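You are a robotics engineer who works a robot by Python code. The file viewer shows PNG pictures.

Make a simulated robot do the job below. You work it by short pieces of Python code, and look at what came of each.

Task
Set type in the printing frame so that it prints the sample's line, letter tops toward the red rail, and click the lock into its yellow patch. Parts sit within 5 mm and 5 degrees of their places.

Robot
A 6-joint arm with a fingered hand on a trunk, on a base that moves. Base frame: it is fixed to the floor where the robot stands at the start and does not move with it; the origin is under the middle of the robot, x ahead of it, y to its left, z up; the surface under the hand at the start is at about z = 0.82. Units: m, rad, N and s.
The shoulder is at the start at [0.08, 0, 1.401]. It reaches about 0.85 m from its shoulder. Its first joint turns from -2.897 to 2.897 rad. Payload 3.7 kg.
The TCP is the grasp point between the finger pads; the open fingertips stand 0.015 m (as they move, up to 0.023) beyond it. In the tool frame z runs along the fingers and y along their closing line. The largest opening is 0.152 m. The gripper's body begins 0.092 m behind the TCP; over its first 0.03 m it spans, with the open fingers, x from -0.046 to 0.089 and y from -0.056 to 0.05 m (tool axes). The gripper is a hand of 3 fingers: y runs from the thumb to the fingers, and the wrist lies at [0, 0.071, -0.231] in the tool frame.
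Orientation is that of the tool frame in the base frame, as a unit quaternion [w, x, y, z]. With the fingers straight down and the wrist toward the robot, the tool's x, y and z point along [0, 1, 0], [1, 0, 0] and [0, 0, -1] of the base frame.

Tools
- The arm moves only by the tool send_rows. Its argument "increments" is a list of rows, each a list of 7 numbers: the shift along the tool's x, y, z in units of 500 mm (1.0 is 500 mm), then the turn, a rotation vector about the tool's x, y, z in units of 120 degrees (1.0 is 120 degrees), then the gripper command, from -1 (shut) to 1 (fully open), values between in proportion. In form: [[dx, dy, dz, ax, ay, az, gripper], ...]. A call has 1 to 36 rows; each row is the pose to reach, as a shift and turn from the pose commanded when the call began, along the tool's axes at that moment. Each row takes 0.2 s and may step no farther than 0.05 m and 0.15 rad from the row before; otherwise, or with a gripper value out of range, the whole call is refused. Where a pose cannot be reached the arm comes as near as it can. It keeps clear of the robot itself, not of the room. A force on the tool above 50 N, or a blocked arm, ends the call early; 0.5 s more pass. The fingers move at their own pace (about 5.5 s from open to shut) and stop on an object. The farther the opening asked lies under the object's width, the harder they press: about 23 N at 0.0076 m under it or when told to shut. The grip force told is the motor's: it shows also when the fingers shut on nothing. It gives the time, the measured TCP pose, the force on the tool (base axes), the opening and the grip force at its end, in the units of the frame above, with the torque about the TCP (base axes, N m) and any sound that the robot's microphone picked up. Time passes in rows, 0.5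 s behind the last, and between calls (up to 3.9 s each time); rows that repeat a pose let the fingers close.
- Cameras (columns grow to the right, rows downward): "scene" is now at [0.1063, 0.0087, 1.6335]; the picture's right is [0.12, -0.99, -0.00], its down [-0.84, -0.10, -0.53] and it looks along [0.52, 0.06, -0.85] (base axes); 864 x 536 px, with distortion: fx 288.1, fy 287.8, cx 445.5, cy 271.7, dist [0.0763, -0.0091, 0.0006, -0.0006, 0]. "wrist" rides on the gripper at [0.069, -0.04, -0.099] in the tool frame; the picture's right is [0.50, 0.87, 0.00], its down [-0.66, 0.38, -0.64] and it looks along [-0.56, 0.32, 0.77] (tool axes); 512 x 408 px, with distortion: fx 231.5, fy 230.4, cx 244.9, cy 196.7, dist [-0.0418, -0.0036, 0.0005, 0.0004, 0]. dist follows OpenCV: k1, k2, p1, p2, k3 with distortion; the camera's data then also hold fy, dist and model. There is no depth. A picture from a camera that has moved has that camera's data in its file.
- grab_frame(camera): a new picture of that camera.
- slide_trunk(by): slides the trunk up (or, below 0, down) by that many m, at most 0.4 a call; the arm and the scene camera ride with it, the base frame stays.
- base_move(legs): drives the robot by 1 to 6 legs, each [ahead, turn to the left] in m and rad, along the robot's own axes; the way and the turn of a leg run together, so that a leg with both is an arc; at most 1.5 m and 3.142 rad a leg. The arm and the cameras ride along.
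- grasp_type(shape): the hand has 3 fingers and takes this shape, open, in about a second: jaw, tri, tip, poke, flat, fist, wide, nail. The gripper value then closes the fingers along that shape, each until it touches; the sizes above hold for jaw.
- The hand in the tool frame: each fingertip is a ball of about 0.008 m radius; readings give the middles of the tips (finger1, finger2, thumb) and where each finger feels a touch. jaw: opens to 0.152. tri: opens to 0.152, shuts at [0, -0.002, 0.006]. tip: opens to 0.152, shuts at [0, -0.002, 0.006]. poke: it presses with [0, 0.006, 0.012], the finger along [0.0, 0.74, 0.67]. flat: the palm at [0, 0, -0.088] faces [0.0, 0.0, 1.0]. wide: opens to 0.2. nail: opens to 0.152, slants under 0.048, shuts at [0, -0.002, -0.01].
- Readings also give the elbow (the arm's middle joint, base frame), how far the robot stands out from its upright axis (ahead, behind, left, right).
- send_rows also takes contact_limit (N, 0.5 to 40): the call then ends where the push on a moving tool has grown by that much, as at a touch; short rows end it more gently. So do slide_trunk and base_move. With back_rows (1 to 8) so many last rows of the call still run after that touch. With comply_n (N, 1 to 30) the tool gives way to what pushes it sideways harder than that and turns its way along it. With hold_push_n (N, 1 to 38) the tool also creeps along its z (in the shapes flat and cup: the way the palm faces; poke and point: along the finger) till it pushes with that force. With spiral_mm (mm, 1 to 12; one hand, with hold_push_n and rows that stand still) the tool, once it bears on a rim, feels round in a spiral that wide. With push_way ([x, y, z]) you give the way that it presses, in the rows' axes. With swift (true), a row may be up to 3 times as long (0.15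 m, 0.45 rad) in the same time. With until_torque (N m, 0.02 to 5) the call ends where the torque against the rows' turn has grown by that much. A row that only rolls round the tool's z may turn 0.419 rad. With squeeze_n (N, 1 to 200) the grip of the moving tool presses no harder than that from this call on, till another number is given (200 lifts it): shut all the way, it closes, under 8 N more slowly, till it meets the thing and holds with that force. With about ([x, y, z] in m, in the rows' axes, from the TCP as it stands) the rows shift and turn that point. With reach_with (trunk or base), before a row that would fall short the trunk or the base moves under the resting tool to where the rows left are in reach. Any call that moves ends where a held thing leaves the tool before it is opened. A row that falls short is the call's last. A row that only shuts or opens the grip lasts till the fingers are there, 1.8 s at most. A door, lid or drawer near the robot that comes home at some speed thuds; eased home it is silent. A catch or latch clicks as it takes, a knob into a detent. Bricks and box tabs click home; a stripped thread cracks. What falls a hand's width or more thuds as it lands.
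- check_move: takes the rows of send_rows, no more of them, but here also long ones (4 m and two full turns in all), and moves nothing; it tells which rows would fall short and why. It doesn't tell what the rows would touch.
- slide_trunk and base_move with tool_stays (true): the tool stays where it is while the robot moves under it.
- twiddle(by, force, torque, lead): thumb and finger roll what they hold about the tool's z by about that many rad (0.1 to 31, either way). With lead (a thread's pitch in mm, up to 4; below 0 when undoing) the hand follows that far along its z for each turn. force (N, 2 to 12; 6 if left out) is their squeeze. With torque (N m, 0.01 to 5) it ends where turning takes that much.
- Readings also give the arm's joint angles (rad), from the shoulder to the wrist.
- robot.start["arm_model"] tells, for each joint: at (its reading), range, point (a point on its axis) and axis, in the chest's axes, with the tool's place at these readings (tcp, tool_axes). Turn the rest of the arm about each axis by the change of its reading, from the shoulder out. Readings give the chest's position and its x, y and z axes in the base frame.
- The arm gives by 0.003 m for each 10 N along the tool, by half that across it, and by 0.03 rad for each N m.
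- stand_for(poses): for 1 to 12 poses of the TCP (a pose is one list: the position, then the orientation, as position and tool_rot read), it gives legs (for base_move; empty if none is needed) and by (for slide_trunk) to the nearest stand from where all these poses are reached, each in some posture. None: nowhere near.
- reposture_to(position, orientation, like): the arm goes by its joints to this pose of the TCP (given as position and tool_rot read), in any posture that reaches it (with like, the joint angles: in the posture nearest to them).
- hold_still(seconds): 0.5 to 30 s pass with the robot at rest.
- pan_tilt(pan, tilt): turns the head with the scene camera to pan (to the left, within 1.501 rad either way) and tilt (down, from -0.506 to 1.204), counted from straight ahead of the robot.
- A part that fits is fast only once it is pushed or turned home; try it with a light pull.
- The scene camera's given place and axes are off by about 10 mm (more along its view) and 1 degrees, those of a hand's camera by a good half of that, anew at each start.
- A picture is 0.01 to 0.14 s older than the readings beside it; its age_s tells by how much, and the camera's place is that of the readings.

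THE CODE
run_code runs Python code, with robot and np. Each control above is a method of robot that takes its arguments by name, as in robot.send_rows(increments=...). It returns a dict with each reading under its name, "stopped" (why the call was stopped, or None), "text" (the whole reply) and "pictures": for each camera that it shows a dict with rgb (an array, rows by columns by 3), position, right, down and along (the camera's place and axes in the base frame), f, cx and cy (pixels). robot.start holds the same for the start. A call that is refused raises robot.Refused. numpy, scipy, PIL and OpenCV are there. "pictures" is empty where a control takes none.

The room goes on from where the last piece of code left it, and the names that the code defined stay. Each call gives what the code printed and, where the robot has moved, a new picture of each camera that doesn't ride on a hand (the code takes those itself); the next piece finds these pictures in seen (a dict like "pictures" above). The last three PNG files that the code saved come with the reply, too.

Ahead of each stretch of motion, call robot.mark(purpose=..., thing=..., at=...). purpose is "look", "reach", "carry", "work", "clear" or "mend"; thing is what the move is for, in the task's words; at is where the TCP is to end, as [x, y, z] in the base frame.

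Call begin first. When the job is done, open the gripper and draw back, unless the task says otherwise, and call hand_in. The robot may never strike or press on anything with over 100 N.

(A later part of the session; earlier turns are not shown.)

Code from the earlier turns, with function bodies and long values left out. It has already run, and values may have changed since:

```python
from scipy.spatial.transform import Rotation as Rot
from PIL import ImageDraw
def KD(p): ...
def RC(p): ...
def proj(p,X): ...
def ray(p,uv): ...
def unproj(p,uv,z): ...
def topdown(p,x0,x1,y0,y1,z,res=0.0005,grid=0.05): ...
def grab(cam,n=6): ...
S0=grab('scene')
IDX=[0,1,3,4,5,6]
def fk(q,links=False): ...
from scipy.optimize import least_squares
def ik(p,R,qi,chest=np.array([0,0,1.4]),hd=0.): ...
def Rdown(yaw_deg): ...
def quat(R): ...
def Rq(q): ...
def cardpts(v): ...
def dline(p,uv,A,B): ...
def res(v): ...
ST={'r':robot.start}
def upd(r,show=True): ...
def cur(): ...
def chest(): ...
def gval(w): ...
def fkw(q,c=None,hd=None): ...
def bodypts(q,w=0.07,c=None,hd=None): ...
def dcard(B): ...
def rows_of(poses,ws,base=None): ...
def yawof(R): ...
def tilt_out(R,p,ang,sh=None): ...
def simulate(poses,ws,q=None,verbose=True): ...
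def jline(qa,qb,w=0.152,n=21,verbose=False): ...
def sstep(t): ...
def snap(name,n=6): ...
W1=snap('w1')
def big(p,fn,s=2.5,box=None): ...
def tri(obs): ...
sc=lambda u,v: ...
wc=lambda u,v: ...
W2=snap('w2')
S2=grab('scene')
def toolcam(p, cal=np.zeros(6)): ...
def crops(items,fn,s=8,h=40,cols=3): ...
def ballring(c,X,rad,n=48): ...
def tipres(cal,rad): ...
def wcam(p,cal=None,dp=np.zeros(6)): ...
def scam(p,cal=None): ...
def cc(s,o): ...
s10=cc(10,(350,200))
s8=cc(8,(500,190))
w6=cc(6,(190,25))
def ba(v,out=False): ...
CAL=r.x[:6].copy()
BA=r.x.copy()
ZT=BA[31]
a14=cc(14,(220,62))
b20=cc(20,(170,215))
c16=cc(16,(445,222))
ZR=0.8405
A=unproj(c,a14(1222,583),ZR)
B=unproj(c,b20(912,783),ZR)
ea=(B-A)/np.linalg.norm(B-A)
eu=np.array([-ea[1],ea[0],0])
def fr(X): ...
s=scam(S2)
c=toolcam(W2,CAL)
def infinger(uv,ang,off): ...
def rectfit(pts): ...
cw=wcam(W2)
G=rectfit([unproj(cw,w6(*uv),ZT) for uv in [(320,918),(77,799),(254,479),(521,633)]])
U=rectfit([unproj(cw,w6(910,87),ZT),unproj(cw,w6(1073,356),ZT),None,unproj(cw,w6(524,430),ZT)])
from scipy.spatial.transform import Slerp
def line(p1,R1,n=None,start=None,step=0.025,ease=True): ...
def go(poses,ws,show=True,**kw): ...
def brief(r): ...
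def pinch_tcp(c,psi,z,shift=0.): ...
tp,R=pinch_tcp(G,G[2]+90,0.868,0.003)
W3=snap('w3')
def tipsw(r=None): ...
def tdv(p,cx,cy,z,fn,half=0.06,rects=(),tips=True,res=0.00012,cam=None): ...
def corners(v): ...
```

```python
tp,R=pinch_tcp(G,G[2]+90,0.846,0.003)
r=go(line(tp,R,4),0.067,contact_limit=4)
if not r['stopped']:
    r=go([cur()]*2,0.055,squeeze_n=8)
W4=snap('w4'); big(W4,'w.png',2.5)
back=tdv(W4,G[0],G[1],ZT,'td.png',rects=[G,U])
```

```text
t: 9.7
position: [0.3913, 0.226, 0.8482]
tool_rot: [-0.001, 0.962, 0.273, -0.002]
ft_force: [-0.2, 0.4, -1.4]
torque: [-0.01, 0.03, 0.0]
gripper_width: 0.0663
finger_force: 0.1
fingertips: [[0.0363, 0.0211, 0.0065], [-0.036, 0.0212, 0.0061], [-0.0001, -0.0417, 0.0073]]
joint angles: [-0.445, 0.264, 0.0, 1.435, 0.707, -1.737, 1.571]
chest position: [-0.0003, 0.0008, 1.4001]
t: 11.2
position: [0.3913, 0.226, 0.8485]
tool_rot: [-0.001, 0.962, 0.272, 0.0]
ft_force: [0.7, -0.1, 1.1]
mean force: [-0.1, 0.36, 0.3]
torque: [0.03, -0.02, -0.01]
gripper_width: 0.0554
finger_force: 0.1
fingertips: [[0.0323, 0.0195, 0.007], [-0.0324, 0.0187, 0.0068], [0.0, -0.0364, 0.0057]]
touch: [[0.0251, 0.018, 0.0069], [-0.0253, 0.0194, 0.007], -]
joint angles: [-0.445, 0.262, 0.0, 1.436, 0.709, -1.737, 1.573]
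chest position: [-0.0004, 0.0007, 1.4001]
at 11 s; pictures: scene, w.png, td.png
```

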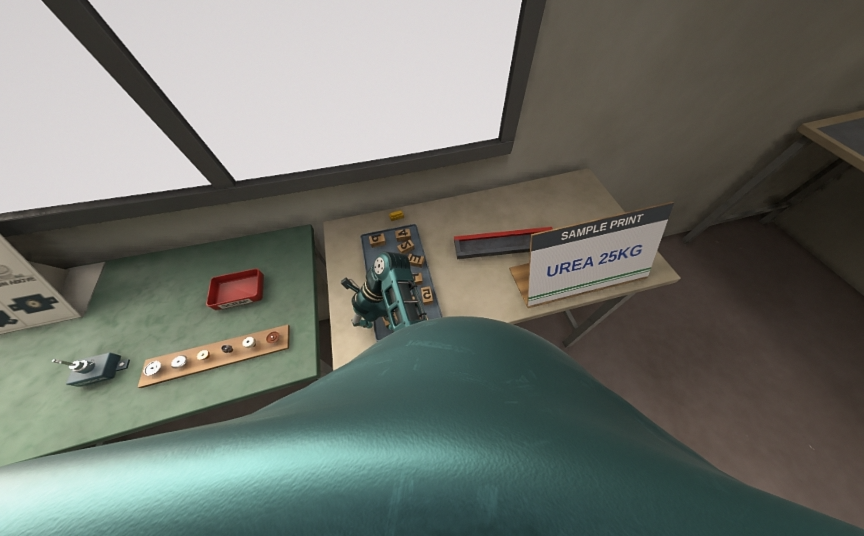

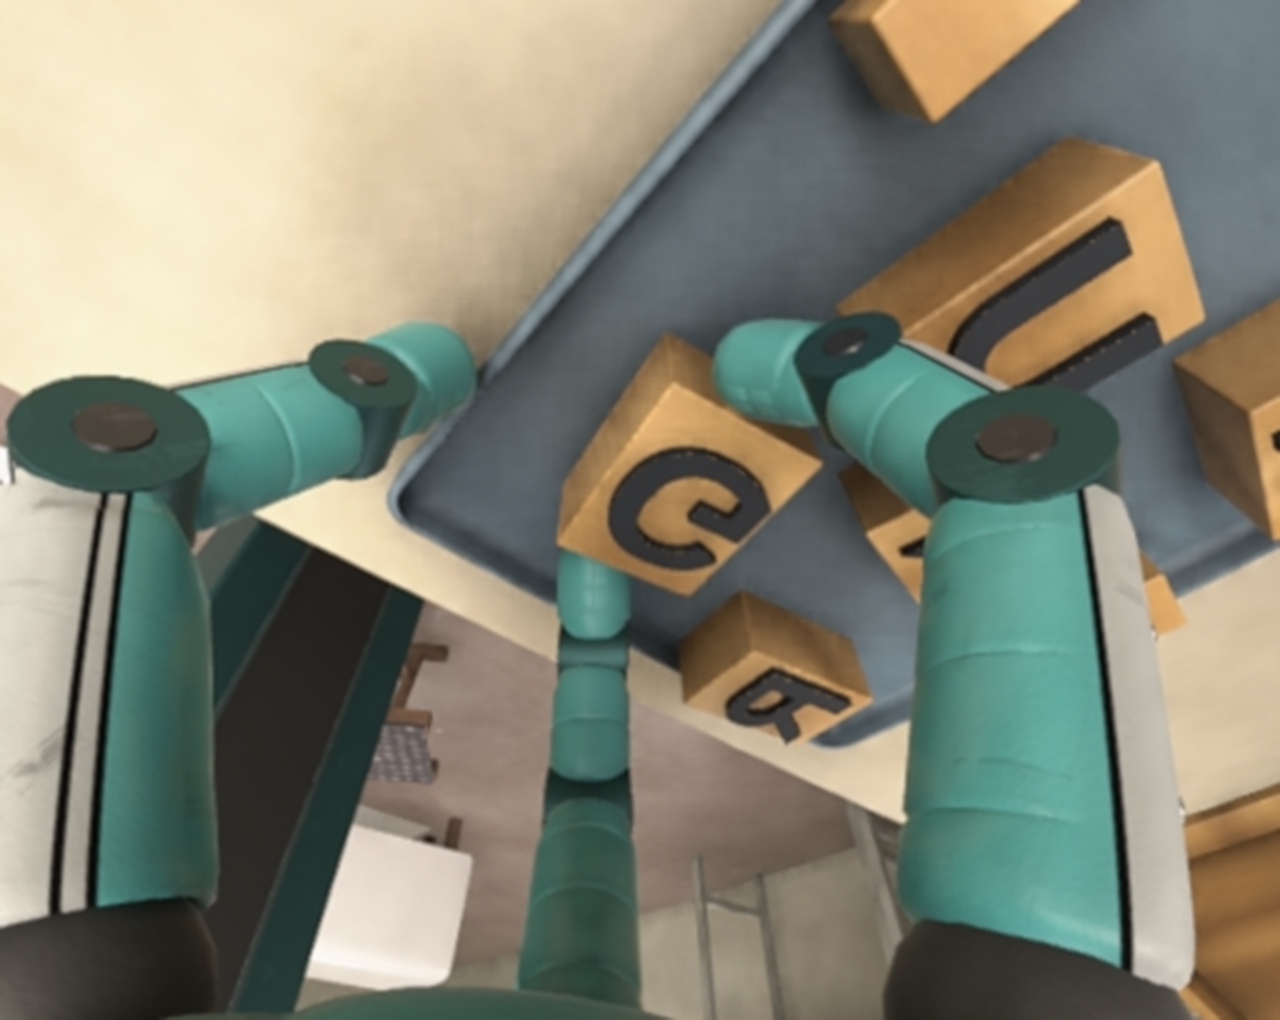

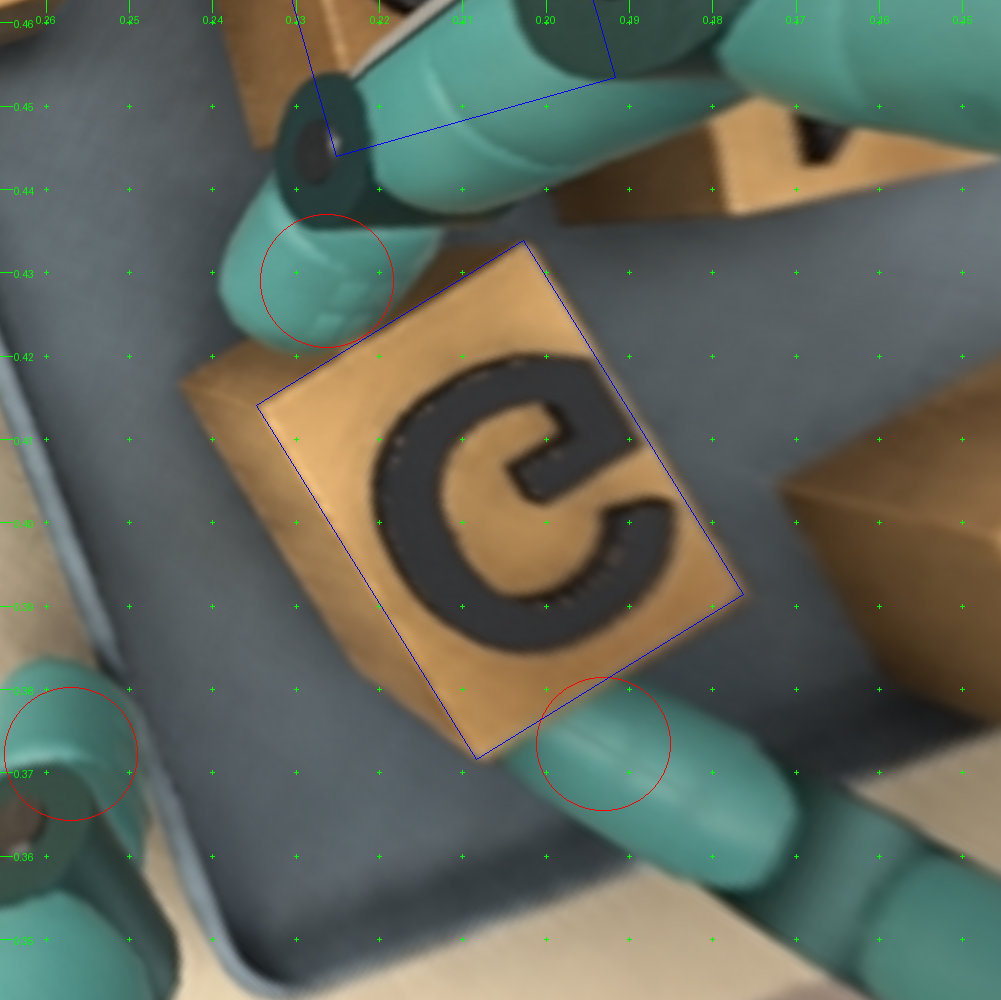

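```python
s=scam(S0)
def sfit(px): return rectfit([None if uv is None else unproj(s,s10(*uv),ZT) for uv in px])
PC={'G':G,'U':U,
'K':sfit([(508,1063),(499,950),(664,932),(677,1042)]),
'5':sfit([(708,876),(795,862),(828,1005),(731,1025)]),
'2':sfit([(513,527),(472,468),(598,394),(638,447)]),
'_':sfit([(200,822),(257,815),(273,957),(213,965)]),
'A':sfit([(284,598),(390,545),(468,650),(362,712)]),
'E':sfit([(566,612),(600,535),(742,562),(712,643)]),
'F':sfit([(560,832),(553,748),(712,728),(724,810)]),
'4':sfit([(462,378),(451,303),(592,285),(607,355)]),
'P':sfit([(205,443),(188,362),(332,333),(353,412)]),
'R':rectfit([unproj(cw,w6(335,1165),ZT),unproj(cw,w6(455,1043),ZT),unproj(cw,w6(692,1162),ZT),None])}
for k,v in PC.items(): print(k,v)
print('sum',sum(PC[k][3] for k in 'GK52_AERU'))
print('lock',unproj(s,[s10(412,212),s10(540,182)],0.818),unproj(s,[s10(400,130),s10(517,100)],0.85))
X=BA[38:].reshape(-1,3); TR,BR=X[12],X[14]; lt=np.array([-np.sin(0.3723),np.cos(0.3723),0])
TL=unproj(s,s8(250,356),TR[2]); BL=unproj(s,s8(222,935),BR[2]); CARD=(BR,BL,TR,TL); print(np.array(CARD))
FA=A.copy(); FH=12.45
def fpt(a,u=-0.041,z=0.):
    h=np.radians(FH); return np.array([FA[0]+a*np.sin(h)+u*np.cos(h),FA[1]-a*np.cos(h)+u*np.sin(h),z])
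def seed(p,psi,c,hd):
    sh=c[:2]+0.08*np.array([np.cos(hd),np.sin(hd)]); d=np.degrees(np.arctan2(p[1]-sh[1],p[0]-sh[0])); phi=(psi-d+180)%360-180
    return [-(np.radians(d)-hd),0.5,0,1.2,-0.7*np.sin(np.radians(phi)),-1.4,-np.radians(phi)*0.95],phi
for base,cz in [((0.2,-0.1),1.4),((0.24,-0.12),1.4),((0.22,-0.15),1.36)]:
    c=np.array([base[0],base[1],cz]); print('---',c); a=0.015
    for k in 'GK52_AERU':
        v=PC[k]; row=k
        for cen,psi in [(v,v[2]+90),(fpt(a+v[3]/2),FH+90)]:
            p,R=pinch_tcp(cen,psi,0.848); q,phi=seed(p,psi,c,0); q,e=ik(p,R,q,c,0); row+='  phi %4d %s e %.3f card %.3f'%(phi,q[IDX].round(2),e,dcard(bodypts(q,0.06,c,0)))
        a+=v[3]; print(row)
```

```text
G [  0.4027   0.2056 211.8171   0.0377   0.05  ]
U [ 0.4724  0.2152 15.9348  0.0347  0.0493]
K [  0.4594   0.1587 103.7981   0.0377   0.0502]
5 [ 0.4833  0.1079 17.6281  0.0284  0.0511]
2 [  0.6577   0.2038 133.5457   0.028    0.0514]
_ [ 0.485   0.2724 18.0001  0.0176  0.0509]
A [ 0.5849  0.25   40.8223  0.039   0.0521]
E [ 0.6089  0.1621 81.7121  0.0326  0.0493]
F [  0.536    0.156  104.5679   0.0308   0.051 ]
4 [  0.7116   0.223  107.0145   0.033    0.0498]
P [  0.6776   0.3063 111.8245   0.0362   0.0498]
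R [  0.3965   0.1176 119.5219   0.0329   0.0483]
sum 0.2888844568763704
lock [[0.7838 0.2832 0.818 ]
 [0.8033 0.2389 0.818 ]] [[0.7943 0.2842 0.85  ]
 [0.8133 0.2449 0.85  ]]
[[ 0.6315 -0.5791  0.8191]
 [ 0.485  -0.2029  0.8191]
 [ 0.724  -0.5387  1.0443]
 [ 0.5819 -0.1632  1.0443]]
--- [ 0.2 -0.1  1.4]
G  phi -128 [-1.05  0.01  1.77  0.61 -1.43  2.09] e 0.000 card 0.225  phi   90 [-0.37  0.38  1.25 -0.7  -1.72 -1.5 ] e 0.000 card 0.104
K  phi  140 [-1.09 -0.06  1.84 -0.52 -1.31 -2.28] e 0.000 card 0.229  phi   95 [-0.28  0.37  1.28 -0.7  -1.67 -1.57] e 0.000 card 0.085
5  phi   65 [-0.91  0.01  1.74 -0.63 -2.01 -1.2 ] e 0.021 card 0.192  phi  100 [-0.2   0.37  1.28 -0.7  -1.62 -1.63] e 0.000 card 0.074
2  phi -175 [-0.66  0.42  1.2   0.09 -0.92  3.  ] e 0.003 card 0.181  phi  104 [-0.14  0.37  1.27 -0.7  -1.57 -1.68] e 0.000 card 0.056
_  phi   48 [-1.15  0.54  0.97 -0.5  -2.01 -0.85] e 0.006 card 0.279  phi  107 [-0.08  0.38  1.26 -0.69 -1.54 -1.72] e 0.000 card 0.041
A  phi   84 [-0.96  0.58  0.92 -0.68 -1.67 -1.33] e 0.000 card 0.250  phi  110 [-0.02  0.4   1.23 -0.68 -1.49 -1.76] e 0.000 card 0.024
E  phi  134 [-0.77  0.26  1.44 -0.56 -1.28 -2.18] e 0.000 card 0.198  phi  114 [ 0.07  0.43  1.18 -0.67 -1.42 -1.81] e 0.000 card 0.004
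R  phi  149 [-1.21 -0.27  2.04 -0.45 -1.23 -2.41] e 0.000 card 0.237  phi  118 [ 0.14  0.46  1.12 -0.67 -1.36 -1.85] e 0.000 card -0.011
U  phi   49 [-1.09  0.3   1.31 -0.52 -2.01 -0.94] e 0.031 card 0.240  phi  121 [ 0.21  0.51  1.04 -0.66 -1.29 -1.89] e 0.000 card -0.012
--- [ 0.24 -0.12  1.4 ]
G  phi -136 [-1.2   0.01  1.77  0.56 -1.35  2.21] e 0.000 card 0.188  phi   86 [-0.45  0.29  1.4  -0.7  -1.81 -1.46] e 0.000 card 0.102
K  phi  132 [-1.25 -0.05  1.84 -0.58 -1.4  -2.15] e 0.000 card 0.189  phi   92 [-0.36  0.27  1.43 -0.7  -1.76 -1.54] e 0.000 card 0.082
5  phi   56 [-1.03 -0.04  1.77 -0.56 -2.01 -1.07] e 0.036 card 0.183  phi   97 [-0.27  0.26  1.45 -0.7  -1.71 -1.61] e 0.000 card 0.062
2  phi  179 [-0.81  0.36  1.29 -0.12 -0.95 -3.  ] e 0.016 card 0.161  phi  101 [-0.2   0.25  1.45 -0.7  -1.66 -1.67] e 0.000 card 0.045
_  phi   42 [-1.24  0.59  0.86 -0.44 -2.01 -0.73] e 0.011 card 0.263  phi  104 [-0.14  0.26  1.45 -0.7  -1.62 -1.71] e 0.000 card 0.031
A  phi   78 [-1.06  0.56  0.95 -0.66 -1.74 -1.27] e 0.000 card 0.227  phi  108 [-0.07  0.27  1.43 -0.69 -1.57 -1.77] e 0.000 card 0.014
E  phi  129 [-0.88  0.23  1.49 -0.6  -1.35 -2.09] e 0.000 card 0.168  phi  113 [ 0.02  0.29  1.4  -0.68 -1.51 -1.83] e 0.000 card -0.008
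R  phi  140 [-1.42 -0.25  2.02 -0.55 -1.33 -2.22] e 0.000 card 0.191  phi  117 [ 0.1   0.32  1.36 -0.66 -1.45 -1.88] e 0.000 card -0.024
U  phi   42 [-1.2   0.31  1.27 -0.46 -2.01 -0.82] e 0.041 card 0.212  phi  121 [ 0.18  0.36  1.3  -0.65 -1.39 -1.93] e 0.000 card -0.027
--- [ 0.22 -0.15  1.36]
G  phi -134 [-1.18  0.13  1.78  0.55 -1.47  2.26] e 0.000 card 0.184  phi   83 [-0.5   0.39  1.39 -0.71 -1.91 -1.49] e 0.000 card 0.094
K  phi  133 [-1.22  0.07  1.85 -0.56 -1.5  -2.25] e 0.000 card 0.185  phi   88 [-0.41  0.36  1.43 -0.72 -1.87 -1.57] e 0.000 card 0.073
5  phi   55 [-1.01  0.02  1.81 -0.59 -2.01 -1.16] e 0.056 card 0.173  phi   93 [-0.33  0.35  1.46 -0.72 -1.82 -1.64] e 0.000 card 0.053
2  phi  178 [-0.82  0.47  1.25 -0.11 -1.02 -3.  ] e 0.015 card 0.153  phi   97 [-0.26  0.34  1.47 -0.72 -1.78 -1.69] e 0.000 card 0.034
_  phi   43 [-1.22  0.77  0.66 -0.45 -2.01 -0.74] e 0.014 card 0.266  phi  100 [-0.21  0.34  1.47 -0.71 -1.75 -1.74] e 0.000 card 0.020
A  phi   78 [-1.05  0.69  0.85 -0.67 -1.77 -1.29] e 0.000 card 0.224  phi  104 [-0.14  0.34  1.47 -0.7  -1.7  -1.79] e 0.000 card 0.001
E  phi  128 [-0.89  0.34  1.47 -0.59 -1.43 -2.14] e 0.000 card 0.161  phi  108 [-0.05  0.36  1.44 -0.69 -1.64 -1.85] e 0.000 card -0.022
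R  phi  141 [-1.36 -0.13  2.07 -0.51 -1.45 -2.36] e 0.000 card 0.190  phi  112 [ 0.02  0.38  1.41 -0.67 -1.59 -1.9 ] e 0.000 card -0.044
U  phi   43 [-1.2   0.8   0.49 -0.44 -2.01 -0.71] e 0.051 card 0.268  phi  116 [ 0.1   0.41  1.36 -0.66 -1.53 -1.94] e 0.000 card -0.044
at 11 s; pictures: none, as the robot has not moved
```

```python
pz,Rz0,Lz=fk(np.zeros(7),True)
P6t=Rz0.T@(Lz[4]-pz); UA=Lz[2]-Lz[1]; FAv=Lz[4]-Lz[2]; print(P6t,UA,FAv)
def ry(a): c,s=np.cos(a),np.sin(a); return np.array([[c,0,s],[0,1,0],[-s,0,c]])
def rz(a): c,s=np.cos(a),np.sin(a); return np.array([[c,-s,0],[s,c,0],[0,0,1]])
l1=np.hypot(UA[0],UA[2]); l2=np.hypot(FAv[0],FAv[2]); o1=np.arctan2(UA[0],-UA[2]); o2=np.arctan2(FAv[0],-FAv[2])
def aik(p,R,c,hd=0.):
    p=rz(-hd)@(np.array(p)-c); R=rz(-hd)@R; w=p+R@P6t-Lz[1]
    a=np.arctan2(w[1],w[0]); h=np.hypot(w[0],w[1]); D=np.hypot(h,w[2]); slack=l1+l2-D
    g=np.arccos(np.clip((D*D-l1*l1-l2*l2)/(2*l1*l2),-1,1)); t1=np.arctan2(h,-w[2])-np.arctan2(l2*np.sin(g),l1+l2*np.cos(g))
    q2=t1-o1; q4=t1+g-o2-q2
    M=(rz(a)@ry(-(q2+q4))).T@R@Rz0.T   # = rz(-q5) ry(-q6) rz(-q7)
    b=np.arccos(np.clip(M[2,2],-1,1)); al=np.arctan2(M[1,2],M[0,2]); ga=np.arctan2(M[2,1],-M[2,0])
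    return np.array([-a,q2,0,q4,-al,-b,-ga]),slack
print(aik(*cur(),*chest()),ST['r']['joint angles'])
def fastbody(p,R,q,c,hd,w=0.06):
    sh=c+rz(hd)@Lz[1]; Ra=rz(hd-q[0]); el=sh+Ra@ry(-q[1])@UA; j5=el+Ra@ry(-q[1]-q[3])@(Lz[3]-Lz[2]); p6=p+R@P6t; w7=p+R@[0,0.071,-0.231]
    t=np.linspace(0,1,8)[:,None]; out=[np.c_[a+(b-a)*t,np.full(8,rad)] for a,b,rad in [(sh,el,0.06),(j5,p6,0.05),(p6,w7,0.045),(w7,p+R@[0,0,-0.13],0.05)]]
    r=w/2+0.008; loc=[[0.069,-0.04,-0.105,0.028]]
    for a in (30,150,270):
        cs,sn=np.cos(np.radians(a)),np.sin(np.radians(a)); loc+=[[r*cs,r*sn,0.006,0.009],[(r+0.02)*cs,(r+0.02)*sn,-0.049,0.014]]
    loc=np.array(loc); out.append(np.c_[p+loc[:,:3]@R.T,loc[:,3]]); return np.vstack(out)
def margin(p,R,c,hd=0.):
    q,sl=aik(p,R,c,hd)
    return min(sl/0.008,(q[5]+2.007)/0.05,(3.0-abs(q[6]))/0.05,(2.5-q[3])/0.05,dcard(fastbody(p,R,q,c,hd))/0.035)
def pinch(cen,up,mode,ztip,tilt=0.,shift=0.):
    # mode: tool yaw minus letter-up heading; 90,210,330 free digit right; 270,30,150 free digit left
    R=Rdown(up+mode); side=up+90 if mode in (90,210,330) else up-90
    e=np.array([np.cos(np.radians(side)),np.sin(np.radians(side)),0])   # from the free digit toward the pinch line
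    Rt=Rot.from_rotvec(np.cross([0,0,1.],e)*np.radians(tilt)).as_matrix()
    return np.array([cen[0],cen[1],ztip])-e*shift+Rt@(-e*0.019+[0,0,0.0068]),Rt@R
PC['L']=np.array([0.804,0.2655,114,0.025,0.05]); AP={}; a=0.015
for k in 'GK52_AERUL': AP[k]=a+PC[k][3]/2; a+=PC[k][3]
res_=[]
for cz in (1.32,1.36,1.4,1.44):
  for sx in np.arange(0.16,0.36,0.02):
    for sy in np.arange(-0.14,0.16,0.02):
        c=np.array([sx-0.08,sy,cz]); ok={}
        for k in 'GK52_AERUL':
            v=PC[k]; ms=[]
            for m in (90,210,330,270,30,150):
                tl=0 if m in (90,210,330) else 17
                for flip in ((0,180) if k in '_L' else (0,)):
                    a_=pinch(v,v[2]+flip,m,0.841,tl); b_=pinch(fpt(AP[k]),FH,m,0.849,tl)
                    if (k=='G' and m==90 or k!='G' and margin(*a_,c)>1) and margin(*b_,c)>1 and (k=='G' or aik(*a_,c)[0][6]*aik(*b_,c)[0][6]>0): ms.append(m*int(np.sign(-aik(*b_,c)[0][6])))
            ok[k]=ms
        res_.append((sum(bool(v) for v in ok.values())+0.1*sum(90 in v for v in ok.values()),round(sx,2),round(sy,2),cz,ok))
res_.sort(key=lambda r:-r[0])
for r in res_[:25]: print(r)
```

```text
[-0.0001  0.0708 -0.2306] [ 0.035   0.     -0.3414] [-0.0351 -0.     -0.2618]
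(array([-0.4401,  0.26  ,  0.    ,  1.4425,  0.7074, -1.7422,  1.5708]), np.float64(0.1052691800018708)) [-0.445, 0.262, 0.0, 1.436, 0.709, -1.737, 1.573]
(8.6, np.float64(0.32), np.float64(0.04), 1.44, {'G': [90], 'K': [90, -210], '5': [90], '2': [30], '_': [30], 'A': [90], 'E': [90], 'R': [90], 'U': [], 'L': []})
(8.6, np.float64(0.34), np.float64(0.04), 1.44, {'G': [90], 'K': [90, -210], '5': [90], '2': [30], '_': [30], 'A': [90], 'E': [90], 'R': [90], 'U': [], 'L': []})
(8.6, np.float64(0.34), np.float64(0.06), 1.44, {'G': [90], 'K': [90, -210], '5': [90], '2': [30], '_': [30], 'A': [90], 'E': [90], 'R': [90], 'U': [], 'L': []})
(8.6, np.float64(0.34), np.float64(0.08), 1.44, {'G': [90], 'K': [90], '5': [90], '2': [30, -150], '_': [30], 'A': [90], 'E': [90], 'R': [90], 'U': [], 'L': []})
(7.7, np.float64(0.26), np.float64(-0.04), 1.44, {'G': [90], 'K': [90], '5': [90, 150], '2': [], '_': [90], 'A': [90], 'E': [90], 'R': [90], 'U': [], 'L': []})
(7.6, np.float64(0.34), np.float64(0.08), 1.4, {'G': [90], 'K': [90], '5': [90], '2': [], '_': [30], 'A': [90], 'E': [90], 'R': [90], 'U': [], 'L': []})
(7.6, np.float64(0.3), np.float64(0.02), 1.44, {'G': [90], 'K': [90, -210, 30], '5': [90], '2': [30], '_': [], 'A': [90], 'E': [90], 'R': [90], 'U': [], 'L': []})
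(7.6, np.float64(0.32), np.float64(0.06), 1.44, {'G': [90], 'K': [90, -210, 30], '5': [90], '2': [30], '_': [], 'A': [90], 'E': [90], 'R': [90], 'U': [], 'L': []})
(7.5, np.float64(0.3), np.float64(-0.02), 1.44, {'G': [90], 'K': [90, -210], '5': [90], '2': [30], '_': [30], 'A': [90], 'E': [90], 'R': [], 'U': [], 'L': []})
(7.5, np.float64(0.32), np.float64(0.0), 1.44, {'G': [90], 'K': [90, -210], '5': [90], '2': [30], '_': [30], 'A': [90], 'E': [90], 'R': [], 'U': [], 'L': []})
(7.5, np.float64(0.32), np.float64(0.02), 1.44, {'G': [90], 'K': [90, -210], '5': [90], '2': [30], '_': [30], 'A': [90], 'E': [90], 'R': [], 'U': [], 'L': []})
(7.5, np.float64(0.34), np.float64(0.02), 1.44, {'G': [90], 'K': [90, -210], '5': [90], '2': [30], '_': [30], 'A': [90], 'E': [90], 'R': [], 'U': [], 'L': []})
(6.6, np.float64(0.24), np.float64(-0.06), 1.44, {'G': [90], 'K': [90], '5': [90, 150], '2': [], '_': [90], 'A': [90], 'E': [90], 'R': [], 'U': [], 'L': []})
(6.6, np.float64(0.24), np.float64(-0.04), 1.44, {'G': [90], 'K': [90], '5': [90, 150], '2': [], '_': [90], 'A': [90], 'E': [90], 'R': [], 'U': [], 'L': []})
(6.6, np.float64(0.26), np.float64(-0.02), 1.44, {'G': [90], 'K': [90, -210], '5': [90], '2': [], '_': [], 'A': [90], 'E': [90], 'R': [90], 'U': [], 'L': []})
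(6.6, np.float64(0.28), np.float64(0.0), 1.44, {'G': [90], 'K': [90, -210, 30], '5': [90], '2': [], '_': [], 'A': [90], 'E': [90], 'R': [90], 'U': [], 'L': []})
(6.6, np.float64(0.28), np.float64(0.02), 1.44, {'G': [90], 'K': [90, -210, 30], '5': [90], '2': [], '_': [], 'A': [90], 'E': [90], 'R': [90], 'U': [], 'L': []})
(6.6, np.float64(0.3), np.float64(0.04), 1.44, {'G': [90], 'K': [90, -210, 30], '5': [90], '2': [], '_': [], 'A': [90], 'E': [90], 'R': [90], 'U': [], 'L': []})
(6.5, np.float64(0.26), np.float64(0.06), 1.36, {'G': [90], 'K': [90], '5': [90], '2': [30], '_': [], 'A': [90], 'E': [90], 'R': [], 'U': [], 'L': []})
(6.5, np.float64(0.28), np.float64(0.02), 1.4, {'G': [90], 'K': [90], '5': [90], '2': [30], '_': [], 'A': [90], 'E': [90], 'R': [], 'U': [], 'L': []})
(6.5, np.float64(0.28), np.float64(0.04), 1.4, {'G': [90], 'K': [90], '5': [90], '2': [30], '_': [], 'A': [90], 'E': [90], 'R': [], 'U': [], 'L': []})
(6.5, np.float64(0.3), np.float64(0.06), 1.4, {'G': [90], 'K': [90], '5': [90], '2': [30], '_': [], 'A': [90], 'E': [90], 'R': [], 'U': [], 'L': []})
(6.5, np.float64(0.3), np.float64(0.08), 1.4, {'G': [90], 'K': [90], '5': [90], '2': [30], '_': [], 'A': [90], 'E': [90], 'R': [], 'U': [], 'L': []})
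(6.5, np.float64(0.3), np.float64(0.1), 1.4, {'G': [90], 'K': [90], '5': [90], '2': [30], '_': [], 'A': [90], 'E': [90], 'R': [], 'U': [], 'L': []})
(6.5, np.float64(0.32), np.float64(0.06), 1.4, {'G': [90], 'K': [90], '5': [90], '2': [], '_': [30], 'A': [90], 'E': [90], 'R': [], 'U': [], 'L': []})
at 11 s; pictures: none, as the robot has not moved
```

```python
import time, itertools
def fastbody(p,R,q,c,hd,w=0.06):
    sh=c+rz(hd)@Lz[1]; Ra=rz(hd-q[0]); el=sh+Ra@ry(-q[1])@UA; j5=el+Ra@ry(-q[1]-q[3])@(Lz[3]-Lz[2]); p6=p+R@P6t; w7=p+R@[0,0.026,-0.177]
    t=np.linspace(0,1,8)[:,None]; out=[np.c_[a+(b-a)*t,np.full(8,rad)] for a,b,rad in [(sh,el,0.06),(j5,p6,0.05),(p6,w7,0.045),(w7,p+R@[0,0,-0.125],0.05)]]
    r=w/2+0.008; loc=[[0.069,-0.04,-0.105,0.028]]
    for a in (30,150,270):
        cs,sn=np.cos(np.radians(a)),np.sin(np.radians(a)); loc+=[[r*cs,r*sn,0.006,0.009],[(r+0.02)*cs,(r+0.02)*sn,-0.049,0.014]]
    loc=np.array(loc); out.append(np.c_[p+loc[:,:3]@R.T,loc[:,3]]); return np.vstack(out)
def feas(p,R,c,hd=0.,card=True):
    q,sl=aik(p,R,c,hd)
    if sl<0.008 or q[5]<-1.95 or abs(q[6])>2.93 or q[1]<-0.35: return 0
    if card and dcard(fastbody(p,R,q,c,hd))<0.03: return 0
    return int(np.sign(-q[6]))
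std=[(m,t,0) for m in (90,210,330) for t in (0,-6,10)]+[(m,17,0) for m in (30,150,270)]
OPT={'G':[(90,0,0)],'K':[(90,0,0),(210,0,0),(330,0,0)],'2':[(m,17,0) for m in range(30,360,60)],'_':[(m,17,0) for m in range(30,360,60)]+[(90,0,0)],'5':std,'A':std,'E':std,'R':std,'U':std}
SX=np.arange(0.10,0.381,0.02); SY=np.arange(-0.12,0.161,0.02); CZ=[1.32,1.36,1.40,1.44,1.47]
t0=time.time(); FE={}
for k,ops in OPT.items():
    v=PC[k]
    for o in ops:
        sh=-0.025 if k=='K' else 0
        a_=pinch(v,v[2],o[0],0.841,o[1],sh); b_=pinch(fpt(AP[k]+0.004),FH,o[0],0.849,o[1],sh)
        for j,ps in enumerate((a_,b_)):
            FE[k,o,j]=np.array([[[feas(*ps,np.array([x-0.08,y,z]),card=bool(j)) for z in CZ] for y in SY] for x in SX])
print(time.time()-t0)
outs=[]
for y0 in np.arange(-0.1,0.12,0.02):
  for slope in (-0.6,-0.3,0,0.2,0.4,0.7):
    iy=[int(np.clip(round((y0+slope*(x-0.24)+0.12)/0.02),0,len(SY)-1)) for x in SX]
    S=[(i,kz) for i in range(len(SX)) for kz in range(len(CZ))]
    Cm=np.array([[(1+3*abs(SX[a[0]]-SX[b[0]]) if a[0]!=b[0] else 0)+(0.7 if a[1]!=b[1] else 0) for b in S] for a in S])
    cost=np.array([0.7*(CZ[kz]!=1.4) for i,kz in S]); paths=[[] for _ in S]
    for k in 'GK52_AERU':
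        bc=np.full(len(S),99.); bp=[None]*len(S)
        for o in OPT[k]:
          for sg in (1,-1):
            c_,p_=cost+0.15*(o[:2]!=(90,0))+0.6*(sg<0),paths
            for j in ((1,) if k=='G' else (0,1)):
                ok=np.array([FE[k,o,j][i,iy[i],kz]==sg for i,kz in S]); M=c_[:,None]+Cm; am=M.argmin(0)
                c_=np.where(ok,M.min(0),99); p_=[(p_[am[n]] or [])+[(k,j,o[0]*sg,o[1],round(float(SX[S[n][0]]),2),round(float(SY[iy[S[n][0]]]),2),CZ[S[n][1]])] for n in range(len(S))]
            for n in range(len(S)):
                if c_[n]<bc[n]: bc[n]=c_[n]; bp[n]=p_[n]
        cost,paths=bc,bp
    outs.append((cost.min(),y0,slope,paths[cost.argmin()]))
outs.sort(key=lambda r:r[0])
for o in outs[:8]: print(round(o[0],2),round(o[1],2),o[2]); print('   ',o[3])
```

```text
9.097327470779419
1.75 -0.1 0.2
    [('G', 1, 90, 0, 0.3, -0.08, 1.4), ('K', 0, 90, 0, 0.3, -0.08, 1.4), ('K', 1, 90, 0, 0.3, -0.08, 1.4), ('5', 0, 90, 0, 0.3, -0.08, 1.47), ('5', 1, 90, 0, 0.3, -0.08, 1.47), ('2', 0, -210, 17, 0.3, -0.08, 1.47), ('2', 1, -210, 17, 0.3, -0.08, 1.47), ('_', 0, 90, 0, 0.3, -0.08, 1.47), ('_', 1, 90, 0, 0.3, -0.08, 1.47), ('A', 0, 90, 0, 0.3, -0.08, 1.47), ('A', 1, 90, 0, 0.3, -0.08, 1.47), ('E', 0, 90, 0, 0.3, -0.08, 1.47), ('E', 1, 90, 0, 0.3, -0.08, 1.47), ('R', 0, 90, -6, 0.3, -0.08, 1.47), ('R', 1, 90, -6, 0.3, -0.08, 1.47), ('U', 0, 90, -6, 0.3, -0.08, 1.47), ('U', 1, 90, -6, 0.3, -0.08, 1.47)]
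1.75 -0.1 0.4
    [('G', 1, 90, 0, 0.3, -0.08, 1.4), ('K', 0, 90, 0, 0.3, -0.08, 1.4), ('K', 1, 90, 0, 0.3, -0.08, 1.4), ('5', 0, 90, 0, 0.3, -0.08, 1.47), ('5', 1, 90, 0, 0.3, -0.08, 1.47), ('2', 0, -210, 17, 0.3, -0.08, 1.47), ('2', 1, -210, 17, 0.3, -0.08, 1.47), ('_', 0, 90, 0, 0.3, -0.08, 1.47), ('_', 1, 90, 0, 0.3, -0.08, 1.47), ('A', 0, 90, 0, 0.3, -0.08, 1.47), ('A', 1, 90, 0, 0.3, -0.08, 1.47), ('E', 0, 90, 0, 0.3, -0.08, 1.47), ('E', 1, 90, 0, 0.3, -0.08, 1.47), ('R', 0, 90, -6, 0.3, -0.08, 1.47), ('R', 1, 90, -6, 0.3, -0.08, 1.47), ('U', 0, 90, -6, 0.3, -0.08, 1.47), ('U', 1, 90, -6, 0.3, -0.08, 1.47)]
1.75 -0.08 0
    [('G', 1, 90, 0, 0.3, -0.08, 1.4), ('K', 0, 90, 0, 0.3, -0.08, 1.4), ('K', 1, 90, 0, 0.3, -0.08, 1.4), ('5', 0, 90, 0, 0.3, -0.08, 1.47), ('5', 1, 90, 0, 0.3, -0.08, 1.47), ('2', 0, -210, 17, 0.3, -0.08, 1.47), ('2', 1, -210, 17, 0.3, -0.08, 1.47), ('_', 0, 90, 0, 0.3, -0.08, 1.47), ('_', 1, 90, 0, 0.3, -0.08, 1.47), ('A', 0, 90, 0, 0.3, -0.08, 1.47), ('A', 1, 90, 0, 0.3, -0.08, 1.47), ('E', 0, 90, 0, 0.3, -0.08, 1.47), ('E', 1, 90, 0, 0.3, -0.08, 1.47), ('R', 0, 90, -6, 0.3, -0.08, 1.47), ('R', 1, 90, -6, 0.3, -0.08, 1.47), ('U', 0, 90, -6, 0.3, -0.08, 1.47), ('U', 1, 90, -6, 0.3, -0.08, 1.47)]
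1.75 -0.06 -0.3
    [('G', 1, 90, 0, 0.3, -0.08, 1.4), ('K', 0, 90, 0, 0.3, -0.08, 1.4), ('K', 1, 90, 0, 0.3, -0.08, 1.4), ('5', 0, 90, 0, 0.3, -0.08, 1.47), ('5', 1, 90, 0, 0.3, -0.08, 1.47), ('2', 0, -210, 17, 0.3, -0.08, 1.47), ('2', 1, -210, 17, 0.3, -0.08, 1.47), ('_', 0, 90, 0, 0.3, -0.08, 1.47), ('_', 1, 90, 0, 0.3, -0.08, 1.47), ('A', 0, 90, 0, 0.3, -0.08, 1.47), ('A', 1, 90, 0, 0.3, -0.08, 1.47), ('E', 0, 90, 0, 0.3, -0.08, 1.47), ('E', 1, 90, 0, 0.3, -0.08, 1.47), ('R', 0, 90, -6, 0.3, -0.08, 1.47), ('R', 1, 90, -6, 0.3, -0.08, 1.47), ('U', 0, 90, -6, 0.3, -0.08, 1.47), ('U', 1, 90, -6, 0.3, -0.08, 1.47)]
1.75 -0.04 -0.6
    [('G', 1, 90, 0, 0.3, -0.08, 1.4), ('K', 0, 90, 0, 0.3, -0.08, 1.4), ('K', 1, 90, 0, 0.3, -0.08, 1.4), ('5', 0, 90, 0, 0.3, -0.08, 1.47), ('5', 1, 90, 0, 0.3, -0.08, 1.47), ('2', 0, -210, 17, 0.3, -0.08, 1.47), ('2', 1, -210, 17, 0.3, -0.08, 1.47), ('_', 0, 90, 0, 0.3, -0.08, 1.47), ('_', 1, 90, 0, 0.3, -0.08, 1.47), ('A', 0, 90, 0, 0.3, -0.08, 1.47), ('A', 1, 90, 0, 0.3, -0.08, 1.47), ('E', 0, 90, 0, 0.3, -0.08, 1.47), ('E', 1, 90, 0, 0.3, -0.08, 1.47), ('R', 0, 90, -6, 0.3, -0.08, 1.47), ('R', 1, 90, -6, 0.3, -0.08, 1.47), ('U', 0, 90, -6, 0.3, -0.08, 1.47), ('U', 1, 90, -6, 0.3, -0.08, 1.47)]
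2.45 -0.1 0
    [('G', 1, 90, 0, 0.28, -0.1, 1.4), ('K', 0, 90, 0, 0.28, -0.1, 1.4), ('K', 1, 90, 0, 0.28, -0.1, 1.4), ('5', 0, 90, -6, 0.28, -0.1, 1.44), ('5', 1, 90, -6, 0.28, -0.1, 1.44), ('2', 0, -210, 17, 0.28, -0.1, 1.44), ('2', 1, -210, 17, 0.28, -0.1, 1.44), ('_', 0, 90, 0, 0.28, -0.1, 1.44), ('_', 1, 90, 0, 0.28, -0.1, 1.44), ('A', 0, 90, 0, 0.28, -0.1, 1.44), ('A', 1, 90, 0, 0.28, -0.1, 1.44), ('E', 0, 90, 0, 0.28, -0.1, 1.44), ('E', 1, 90, 0, 0.28, -0.1, 1.47), ('R', 0, 90, 0, 0.28, -0.1, 1.47), ('R', 1, 90, 0, 0.28, -0.1, 1.47), ('U', 0, 90, 10, 0.28, -0.1, 1.47), ('U', 1, 90, 10, 0.28, -0.1, 1.47)]
2.45 -0.08 -0.6
    [('G', 1, 90, 0, 0.28, -0.1, 1.4), ('K', 0, 90, 0, 0.28, -0.1, 1.4), ('K', 1, 90, 0, 0.28, -0.1, 1.4), ('5', 0, 90, -6, 0.28, -0.1, 1.44), ('5', 1, 90, -6, 0.28, -0.1, 1.44), ('2', 0, -210, 17, 0.28, -0.1, 1.44), ('2', 1, -210, 17, 0.28, -0.1, 1.44), ('_', 0, 90, 0, 0.28, -0.1, 1.44), ('_', 1, 90, 0, 0.28, -0.1, 1.44), ('A', 0, 90, 0, 0.28, -0.1, 1.44), ('A', 1, 90, 0, 0.28, -0.1, 1.44), ('E', 0, 90, 0, 0.28, -0.1, 1.44), ('E', 1, 90, 0, 0.28, -0.1, 1.47), ('R', 0, 90, 0, 0.28, -0.1, 1.47), ('R', 1, 90, 0, 0.28, -0.1, 1.47), ('U', 0, 90, 10, 0.28, -0.1, 1.47), ('U', 1, 90, 10, 0.28, -0.1, 1.47)]
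2.45 -0.08 -0.3
    [('G', 1, 90, 0, 0.28, -0.1, 1.4), ('K', 0, 90, 0, 0.28, -0.1, 1.4), ('K', 1, 90, 0, 0.28, -0.1, 1.4), ('5', 0, 90, -6, 0.28, -0.1, 1.44), ('5', 1, 90, -6, 0.28, -0.1, 1.44), ('2', 0, -210, 17, 0.28, -0.1, 1.44), ('2', 1, -210, 17, 0.28, -0.1, 1.44), ('_', 0, 90, 0, 0.28, -0.1, 1.44), ('_', 1, 90, 0, 0.28, -0.1, 1.44), ('A', 0, 90, 0, 0.28, -0.1, 1.44), ('A', 1, 90, 0, 0.28, -0.1, 1.44), ('E', 0, 90, 0, 0.28, -0.1, 1.44), ('E', 1, 90, 0, 0.28, -0.1, 1.47), ('R', 0, 90, 0, 0.28, -0.1, 1.47), ('R', 1, 90, 0, 0.28, -0.1, 1.47), ('U', 0, 90, 10, 0.28, -0.1, 1.47), ('U', 1, 90, 10, 0.28, -0.1, 1.47)]
at 11 s; pictures: none, as the robot has not moved
```

```python
def marg(p,R,c,hd=0.):
    q,sl=aik(p,R,c,hd); return np.array([sl/0.01,(q[5]+2.007)/0.06,(3.0-abs(q[6]))/0.08,(q[1]+0.45)/0.1,dcard(fastbody(p,R,q,c,hd))/0.03])
def jobposes(tl={}):
    J=[]
    for k in 'GK52_AERU':
        v=PC[k]
        if k=='2': a_=(np.r_[v[:2],0.848],Rdown(v[2]+60)); b_=(fpt(AP[k]+0.025,z=0.856),Rdown(FH+60))
        else:
            sh=-0.025 if k=='K' else 0; t=tl.get(k,0)
            a_=pinch(v,v[2],90,0.841,t,sh); b_=pinch(fpt(AP[k]+(0.022 if k=='K' else 0.004)),FH,90,0.849,t,sh)
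        if k!='G': J.append((k+' pick',)+a_)
        J.append((k+' put',)+b_)
    return J
for tl in ({},{'U':-6},{'U':-6,'5':-6,'_':-6}):
    J=jobposes(tl); best=[]
    for cz in (1.44,1.46,1.475):
        for sx in np.arange(0.25,0.34,0.01):
            for sy in np.arange(-0.15,-0.02,0.01):
                c=np.array([sx-0.08,sy,cz]); best.append((min(marg(p,R,c).min() for _,p,R in J),sx,sy,cz))
    best.sort(reverse=True); print(tl,np.round(best[:4],3))
    _,sx,sy,cz=best[0]; c=np.array([sx-0.08,sy,cz])
    for n,p,R in J: print('  ',n,marg(p,R,c).round(1))
```

```text
{} [[ 0.999  0.3   -0.08   1.475]
 [ 0.941  0.3   -0.07   1.475]
 [ 0.931  0.31  -0.08   1.475]
 [ 0.839  0.28  -0.08   1.46 ]]
   G put [ 5.2  8.2 20.3  7.8  3.3]
   K pick [14.6 14.5 12.3  2.8  8.1]
   K put [ 5.3  8.9 19.5  7.7  2.8]
   5 pick [11.6  1.7 25.   4.4  6.9]
   5 put [ 5.3 10.  18.6  7.8  2.4]
   2 pick [ 4.9 20.1  7.4  7.8  7.2]
   2 put [ 2.4  6.9 23.6  9.4  2.1]
   _ pick [ 1.8  3.7 28.9  9.7 10.2]
   _ put [ 4.8 11.6 17.5  8.   2. ]
   A pick [ 1.   9.5 23.4 10.3  9.6]
   A put [ 4.4 12.5 16.9  8.3  1.6]
   E pick [ 7.2 15.8 12.3  6.6  7.1]
   E put [ 3.6 13.7 16.4  8.7  1.2]
   R pick [17.2 16.8 10.2  1.2  8.1]
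   R put [ 2.7 15.  16.   9.2  1.1]
   U pick [ 5.8  1.2 28.   7.3  8.7]
   U put [ 1.6 16.5 15.9 10.   1.3]
{'U': -6} [[ 0.931  0.31  -0.08   1.475]
 [ 0.928  0.3   -0.08   1.475]
 [ 0.892  0.29  -0.07   1.46 ]
 [ 0.863  0.29  -0.08   1.46 ]]
   G put [ 5.8  7.8 20.2  7.5  3.3]
   K pick [14.7 14.2 12.8  2.7  7.8]
   K put [ 6.   8.6 19.4  7.4  2.8]
   5 pick [11.9  1.4 25.3  4.2  6.9]
   5 put [ 6.   9.7 18.4  7.4  2.4]
   2 pick [ 5.4 19.8  7.5  7.5  7. ]
   2 put [ 3.2  6.5 23.3  9.   2.1]
   _ pick [ 2.1  3.3 29.1  9.5 10. ]
   _ put [ 5.5 11.3 17.3  7.6  2. ]
   A pick [ 1.4  8.9 23.3 10.   9.3]
   A put [ 5.1 12.2 16.7  7.9  1.5]
   E pick [ 7.7 15.5 12.4  6.3  6.9]
   E put [ 4.3 13.4 16.1  8.3  1.1]
   R pick [17.3 16.4 10.9  1.1  7.8]
   R put [ 3.4 14.6 15.6  8.8  0.9]
   U pick [ 7.7  1.8 27.8  6.4  8. ]
   U put [ 1.7 16.5 14.4 10.   1.4]
{'U': -6, '5': -6, '_': -6} [[ 0.931  0.31  -0.08   1.475]
 [ 0.928  0.3   -0.08   1.475]
 [ 0.892  0.29  -0.07   1.46 ]
 [ 0.863  0.29  -0.08   1.46 ]]
   G put [ 5.8  7.8 20.2  7.5  3.3]
   K pick [14.7 14.2 12.8  2.7  7.8]
   K put [ 6.   8.6 19.4  7.4  2.8]
   5 pick [13.1  2.7 24.7  3.8  6.5]
   5 put [ 6.1 10.2 17.5  7.4  2.4]
   2 pick [ 5.4 19.8  7.5  7.5  7. ]
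   2 put [ 3.2  6.5 23.3  9.   2.1]
   _ pick [ 3.8  3.5 28.4  8.5  9.2]
   _ put [ 5.4 11.6 16.3  7.8  1.6]
   A pick [ 1.4  8.9 23.3 10.   9.3]
   A put [ 5.1 12.2 16.7  7.9  1.5]
   E pick [ 7.7 15.5 12.4  6.3  6.9]
   E put [ 4.3 13.4 16.1  8.3  1.1]
   R pick [17.3 16.4 10.9  1.1  7.8]
   R put [ 3.4 14.6 15.6  8.8  0.9]
   U pick [ 7.7  1.8 27.8  6.4  8. ]
   U put [ 1.7 16.5 14.4 10.   1.4]
at 11 s; pictures: none, as the robot has not moved
```

```python
CMD=[np.array([0.3919,0.227,0.8466]),cur()[1]]
def go(poses,ws,show=True,base='meas',**kw):
    rows=rows_of(poses,ws,base=None if base=='meas' else tuple(CMD)); c=robot.check_move(increments=rows)['text']
    if not c.startswith('every'): print('NOT SENT:',c); raise RuntimeError('short')
    r=upd(robot.send_rows(increments=rows,**kw),False)
    if r['stopped']: CMD[:]=cur()
    else:
        l=np.array(rows[-1]); CMD[:]=[CMD[0]+CMD[1]@l[:3]*0.5,CMD[1]@Rot.from_rotvec(l[3:6]*np.radians(120)).as_matrix()]
    if show:
        brief(r); p,R=cur(); print('off target mm',((p-poses[-1][0])*1000).round(1),'deg',np.degrees(Rot.from_matrix(R@poses[-1][1].T).as_rotvec()).round(2),'off cmd',((p-CMD[0])*1000).round(1))
    return r
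robot.mark(purpose='carry',thing='type G',at=list(pinch(fpt(AP['G']),FH,90,0.849)[0]))
p,R=cur()
r=go([(p+[0,0,dz],R) for dz in (0.004,0.011,0.02,0.029,0.035)],0.055,squeeze_n=8)
W5=snap('w5'); big(W5,'w.png',2.5)
```

```text
t: 12.7
position: [0.3913, 0.2268, 0.8808]
tool_rot: [-0.001, 0.962, 0.272, 0.0]
ft_force: [-0.5, -0.1, -1.0]
torque: [-0.01, -0.01, 0.02]
gripper_width: 0.0555
finger_force: 0.1
fingertips: [[0.0322, 0.0183, 0.0061], [-0.0324, 0.0177, 0.0063], [0.0, -0.0364, 0.0057]]
touch: [[0.0251, 0.0183, 0.0066], [-0.0247, 0.0181, 0.007], -]
joint angles: [-0.442, 0.265, 0.0, 1.557, 0.728, -1.831, 1.655]
chest position: [-0.0003, 0.0007, 1.4001]
off target mm [ 0.   0.8 -2.7] deg [0. 0. 0.] off cmd [-0.6 -0.2 -0.8]
at 13 s; pictures: scene, w.png
```

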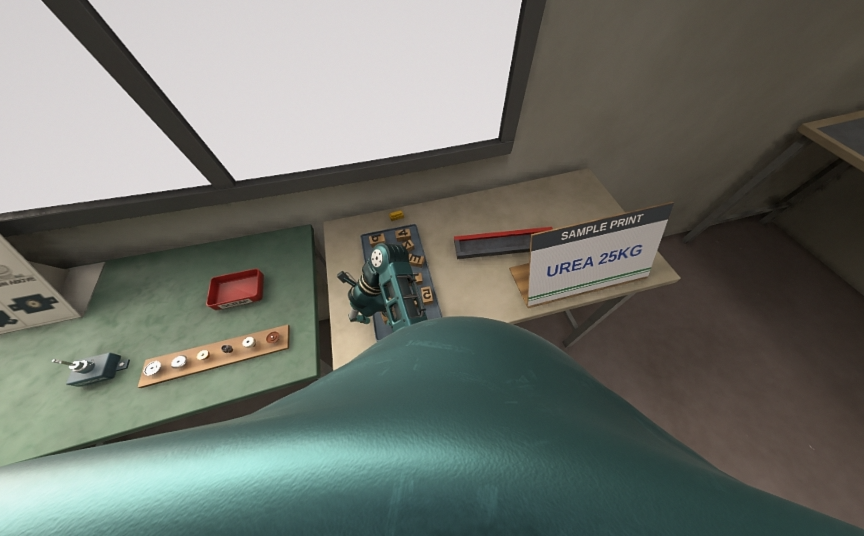

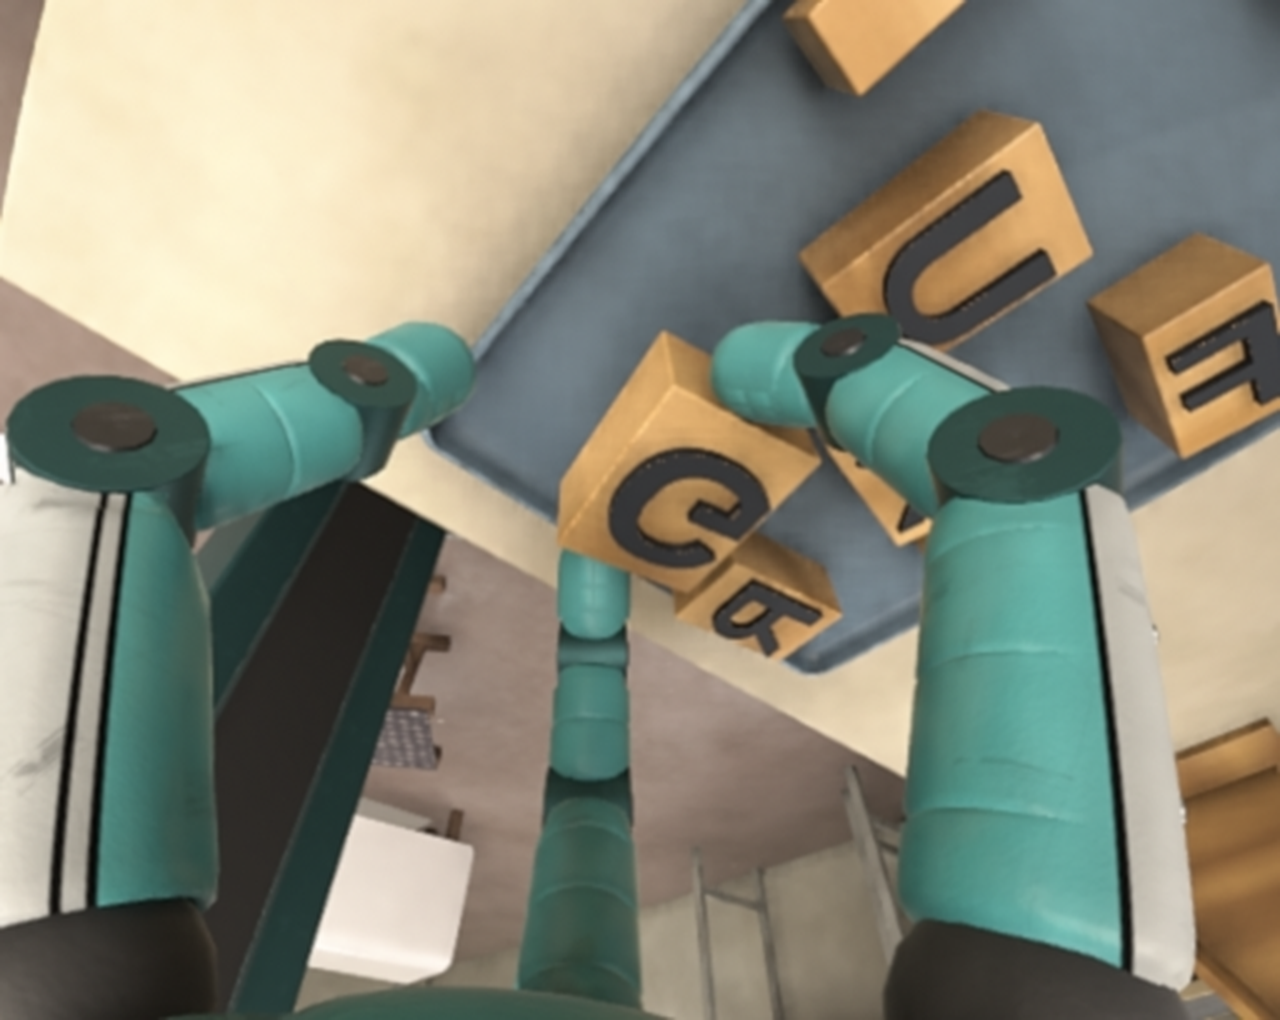

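```python
r=upd(robot.slide_trunk(by=0.072),False); print(r['stopped'],r['position'],r.get('touch'))
r=upd(robot.base_move(legs=[[0.235,-0.405]]))
CMD[:]=cur()
W6=snap('w6'); big(W6,'w.png',2.5)
```

```text
None [0.3914, 0.2264, 0.952] [[0.0256, 0.0184, 0.0058], [-0.0253, 0.0176, 0.0072], None]
t: 16.4
position: [0.6747, 0.0064, 0.9518]
tool_rot: [-0.002, 0.997, 0.071, 0.0]
ft_force: [-0.2, 0.1, -0.7]
torque: [0.01, 0.0, 0.01]
gripper_width: 0.0554
finger_force: 0.0
shape: jaw
fingertips: [[0.0323, 0.0187, 0.0061], [-0.031, 0.0182, 0.005], [0.0, -0.0364, 0.0057]]
touch: [[0.0249, 0.0182, 0.0063], [-0.0253, 0.0177, 0.0064], -]
joint angles: [-0.443, 0.265, 0.0, 1.555, 0.723, -1.827, 1.653]
elbow: [0.4214, -0.0726, 1.1533]
trunk travel left (down, up): [-0.833, 0.007]
robot x, y, heading: [0.2255, -0.0452, -0.407]
stands out: [0.489, 0.268, 0.324, 0.304]
chest position: [0.227, -0.0468, 1.4741]
chest axes: [[0.9182, -0.3962, -0.002], [0.3962, 0.9182, 0.0002], [0.0018, -0.001, 1.0]]
head pan, tilt: [0.115, 1.014]
at 17 s; pictures: scene, w.png
```

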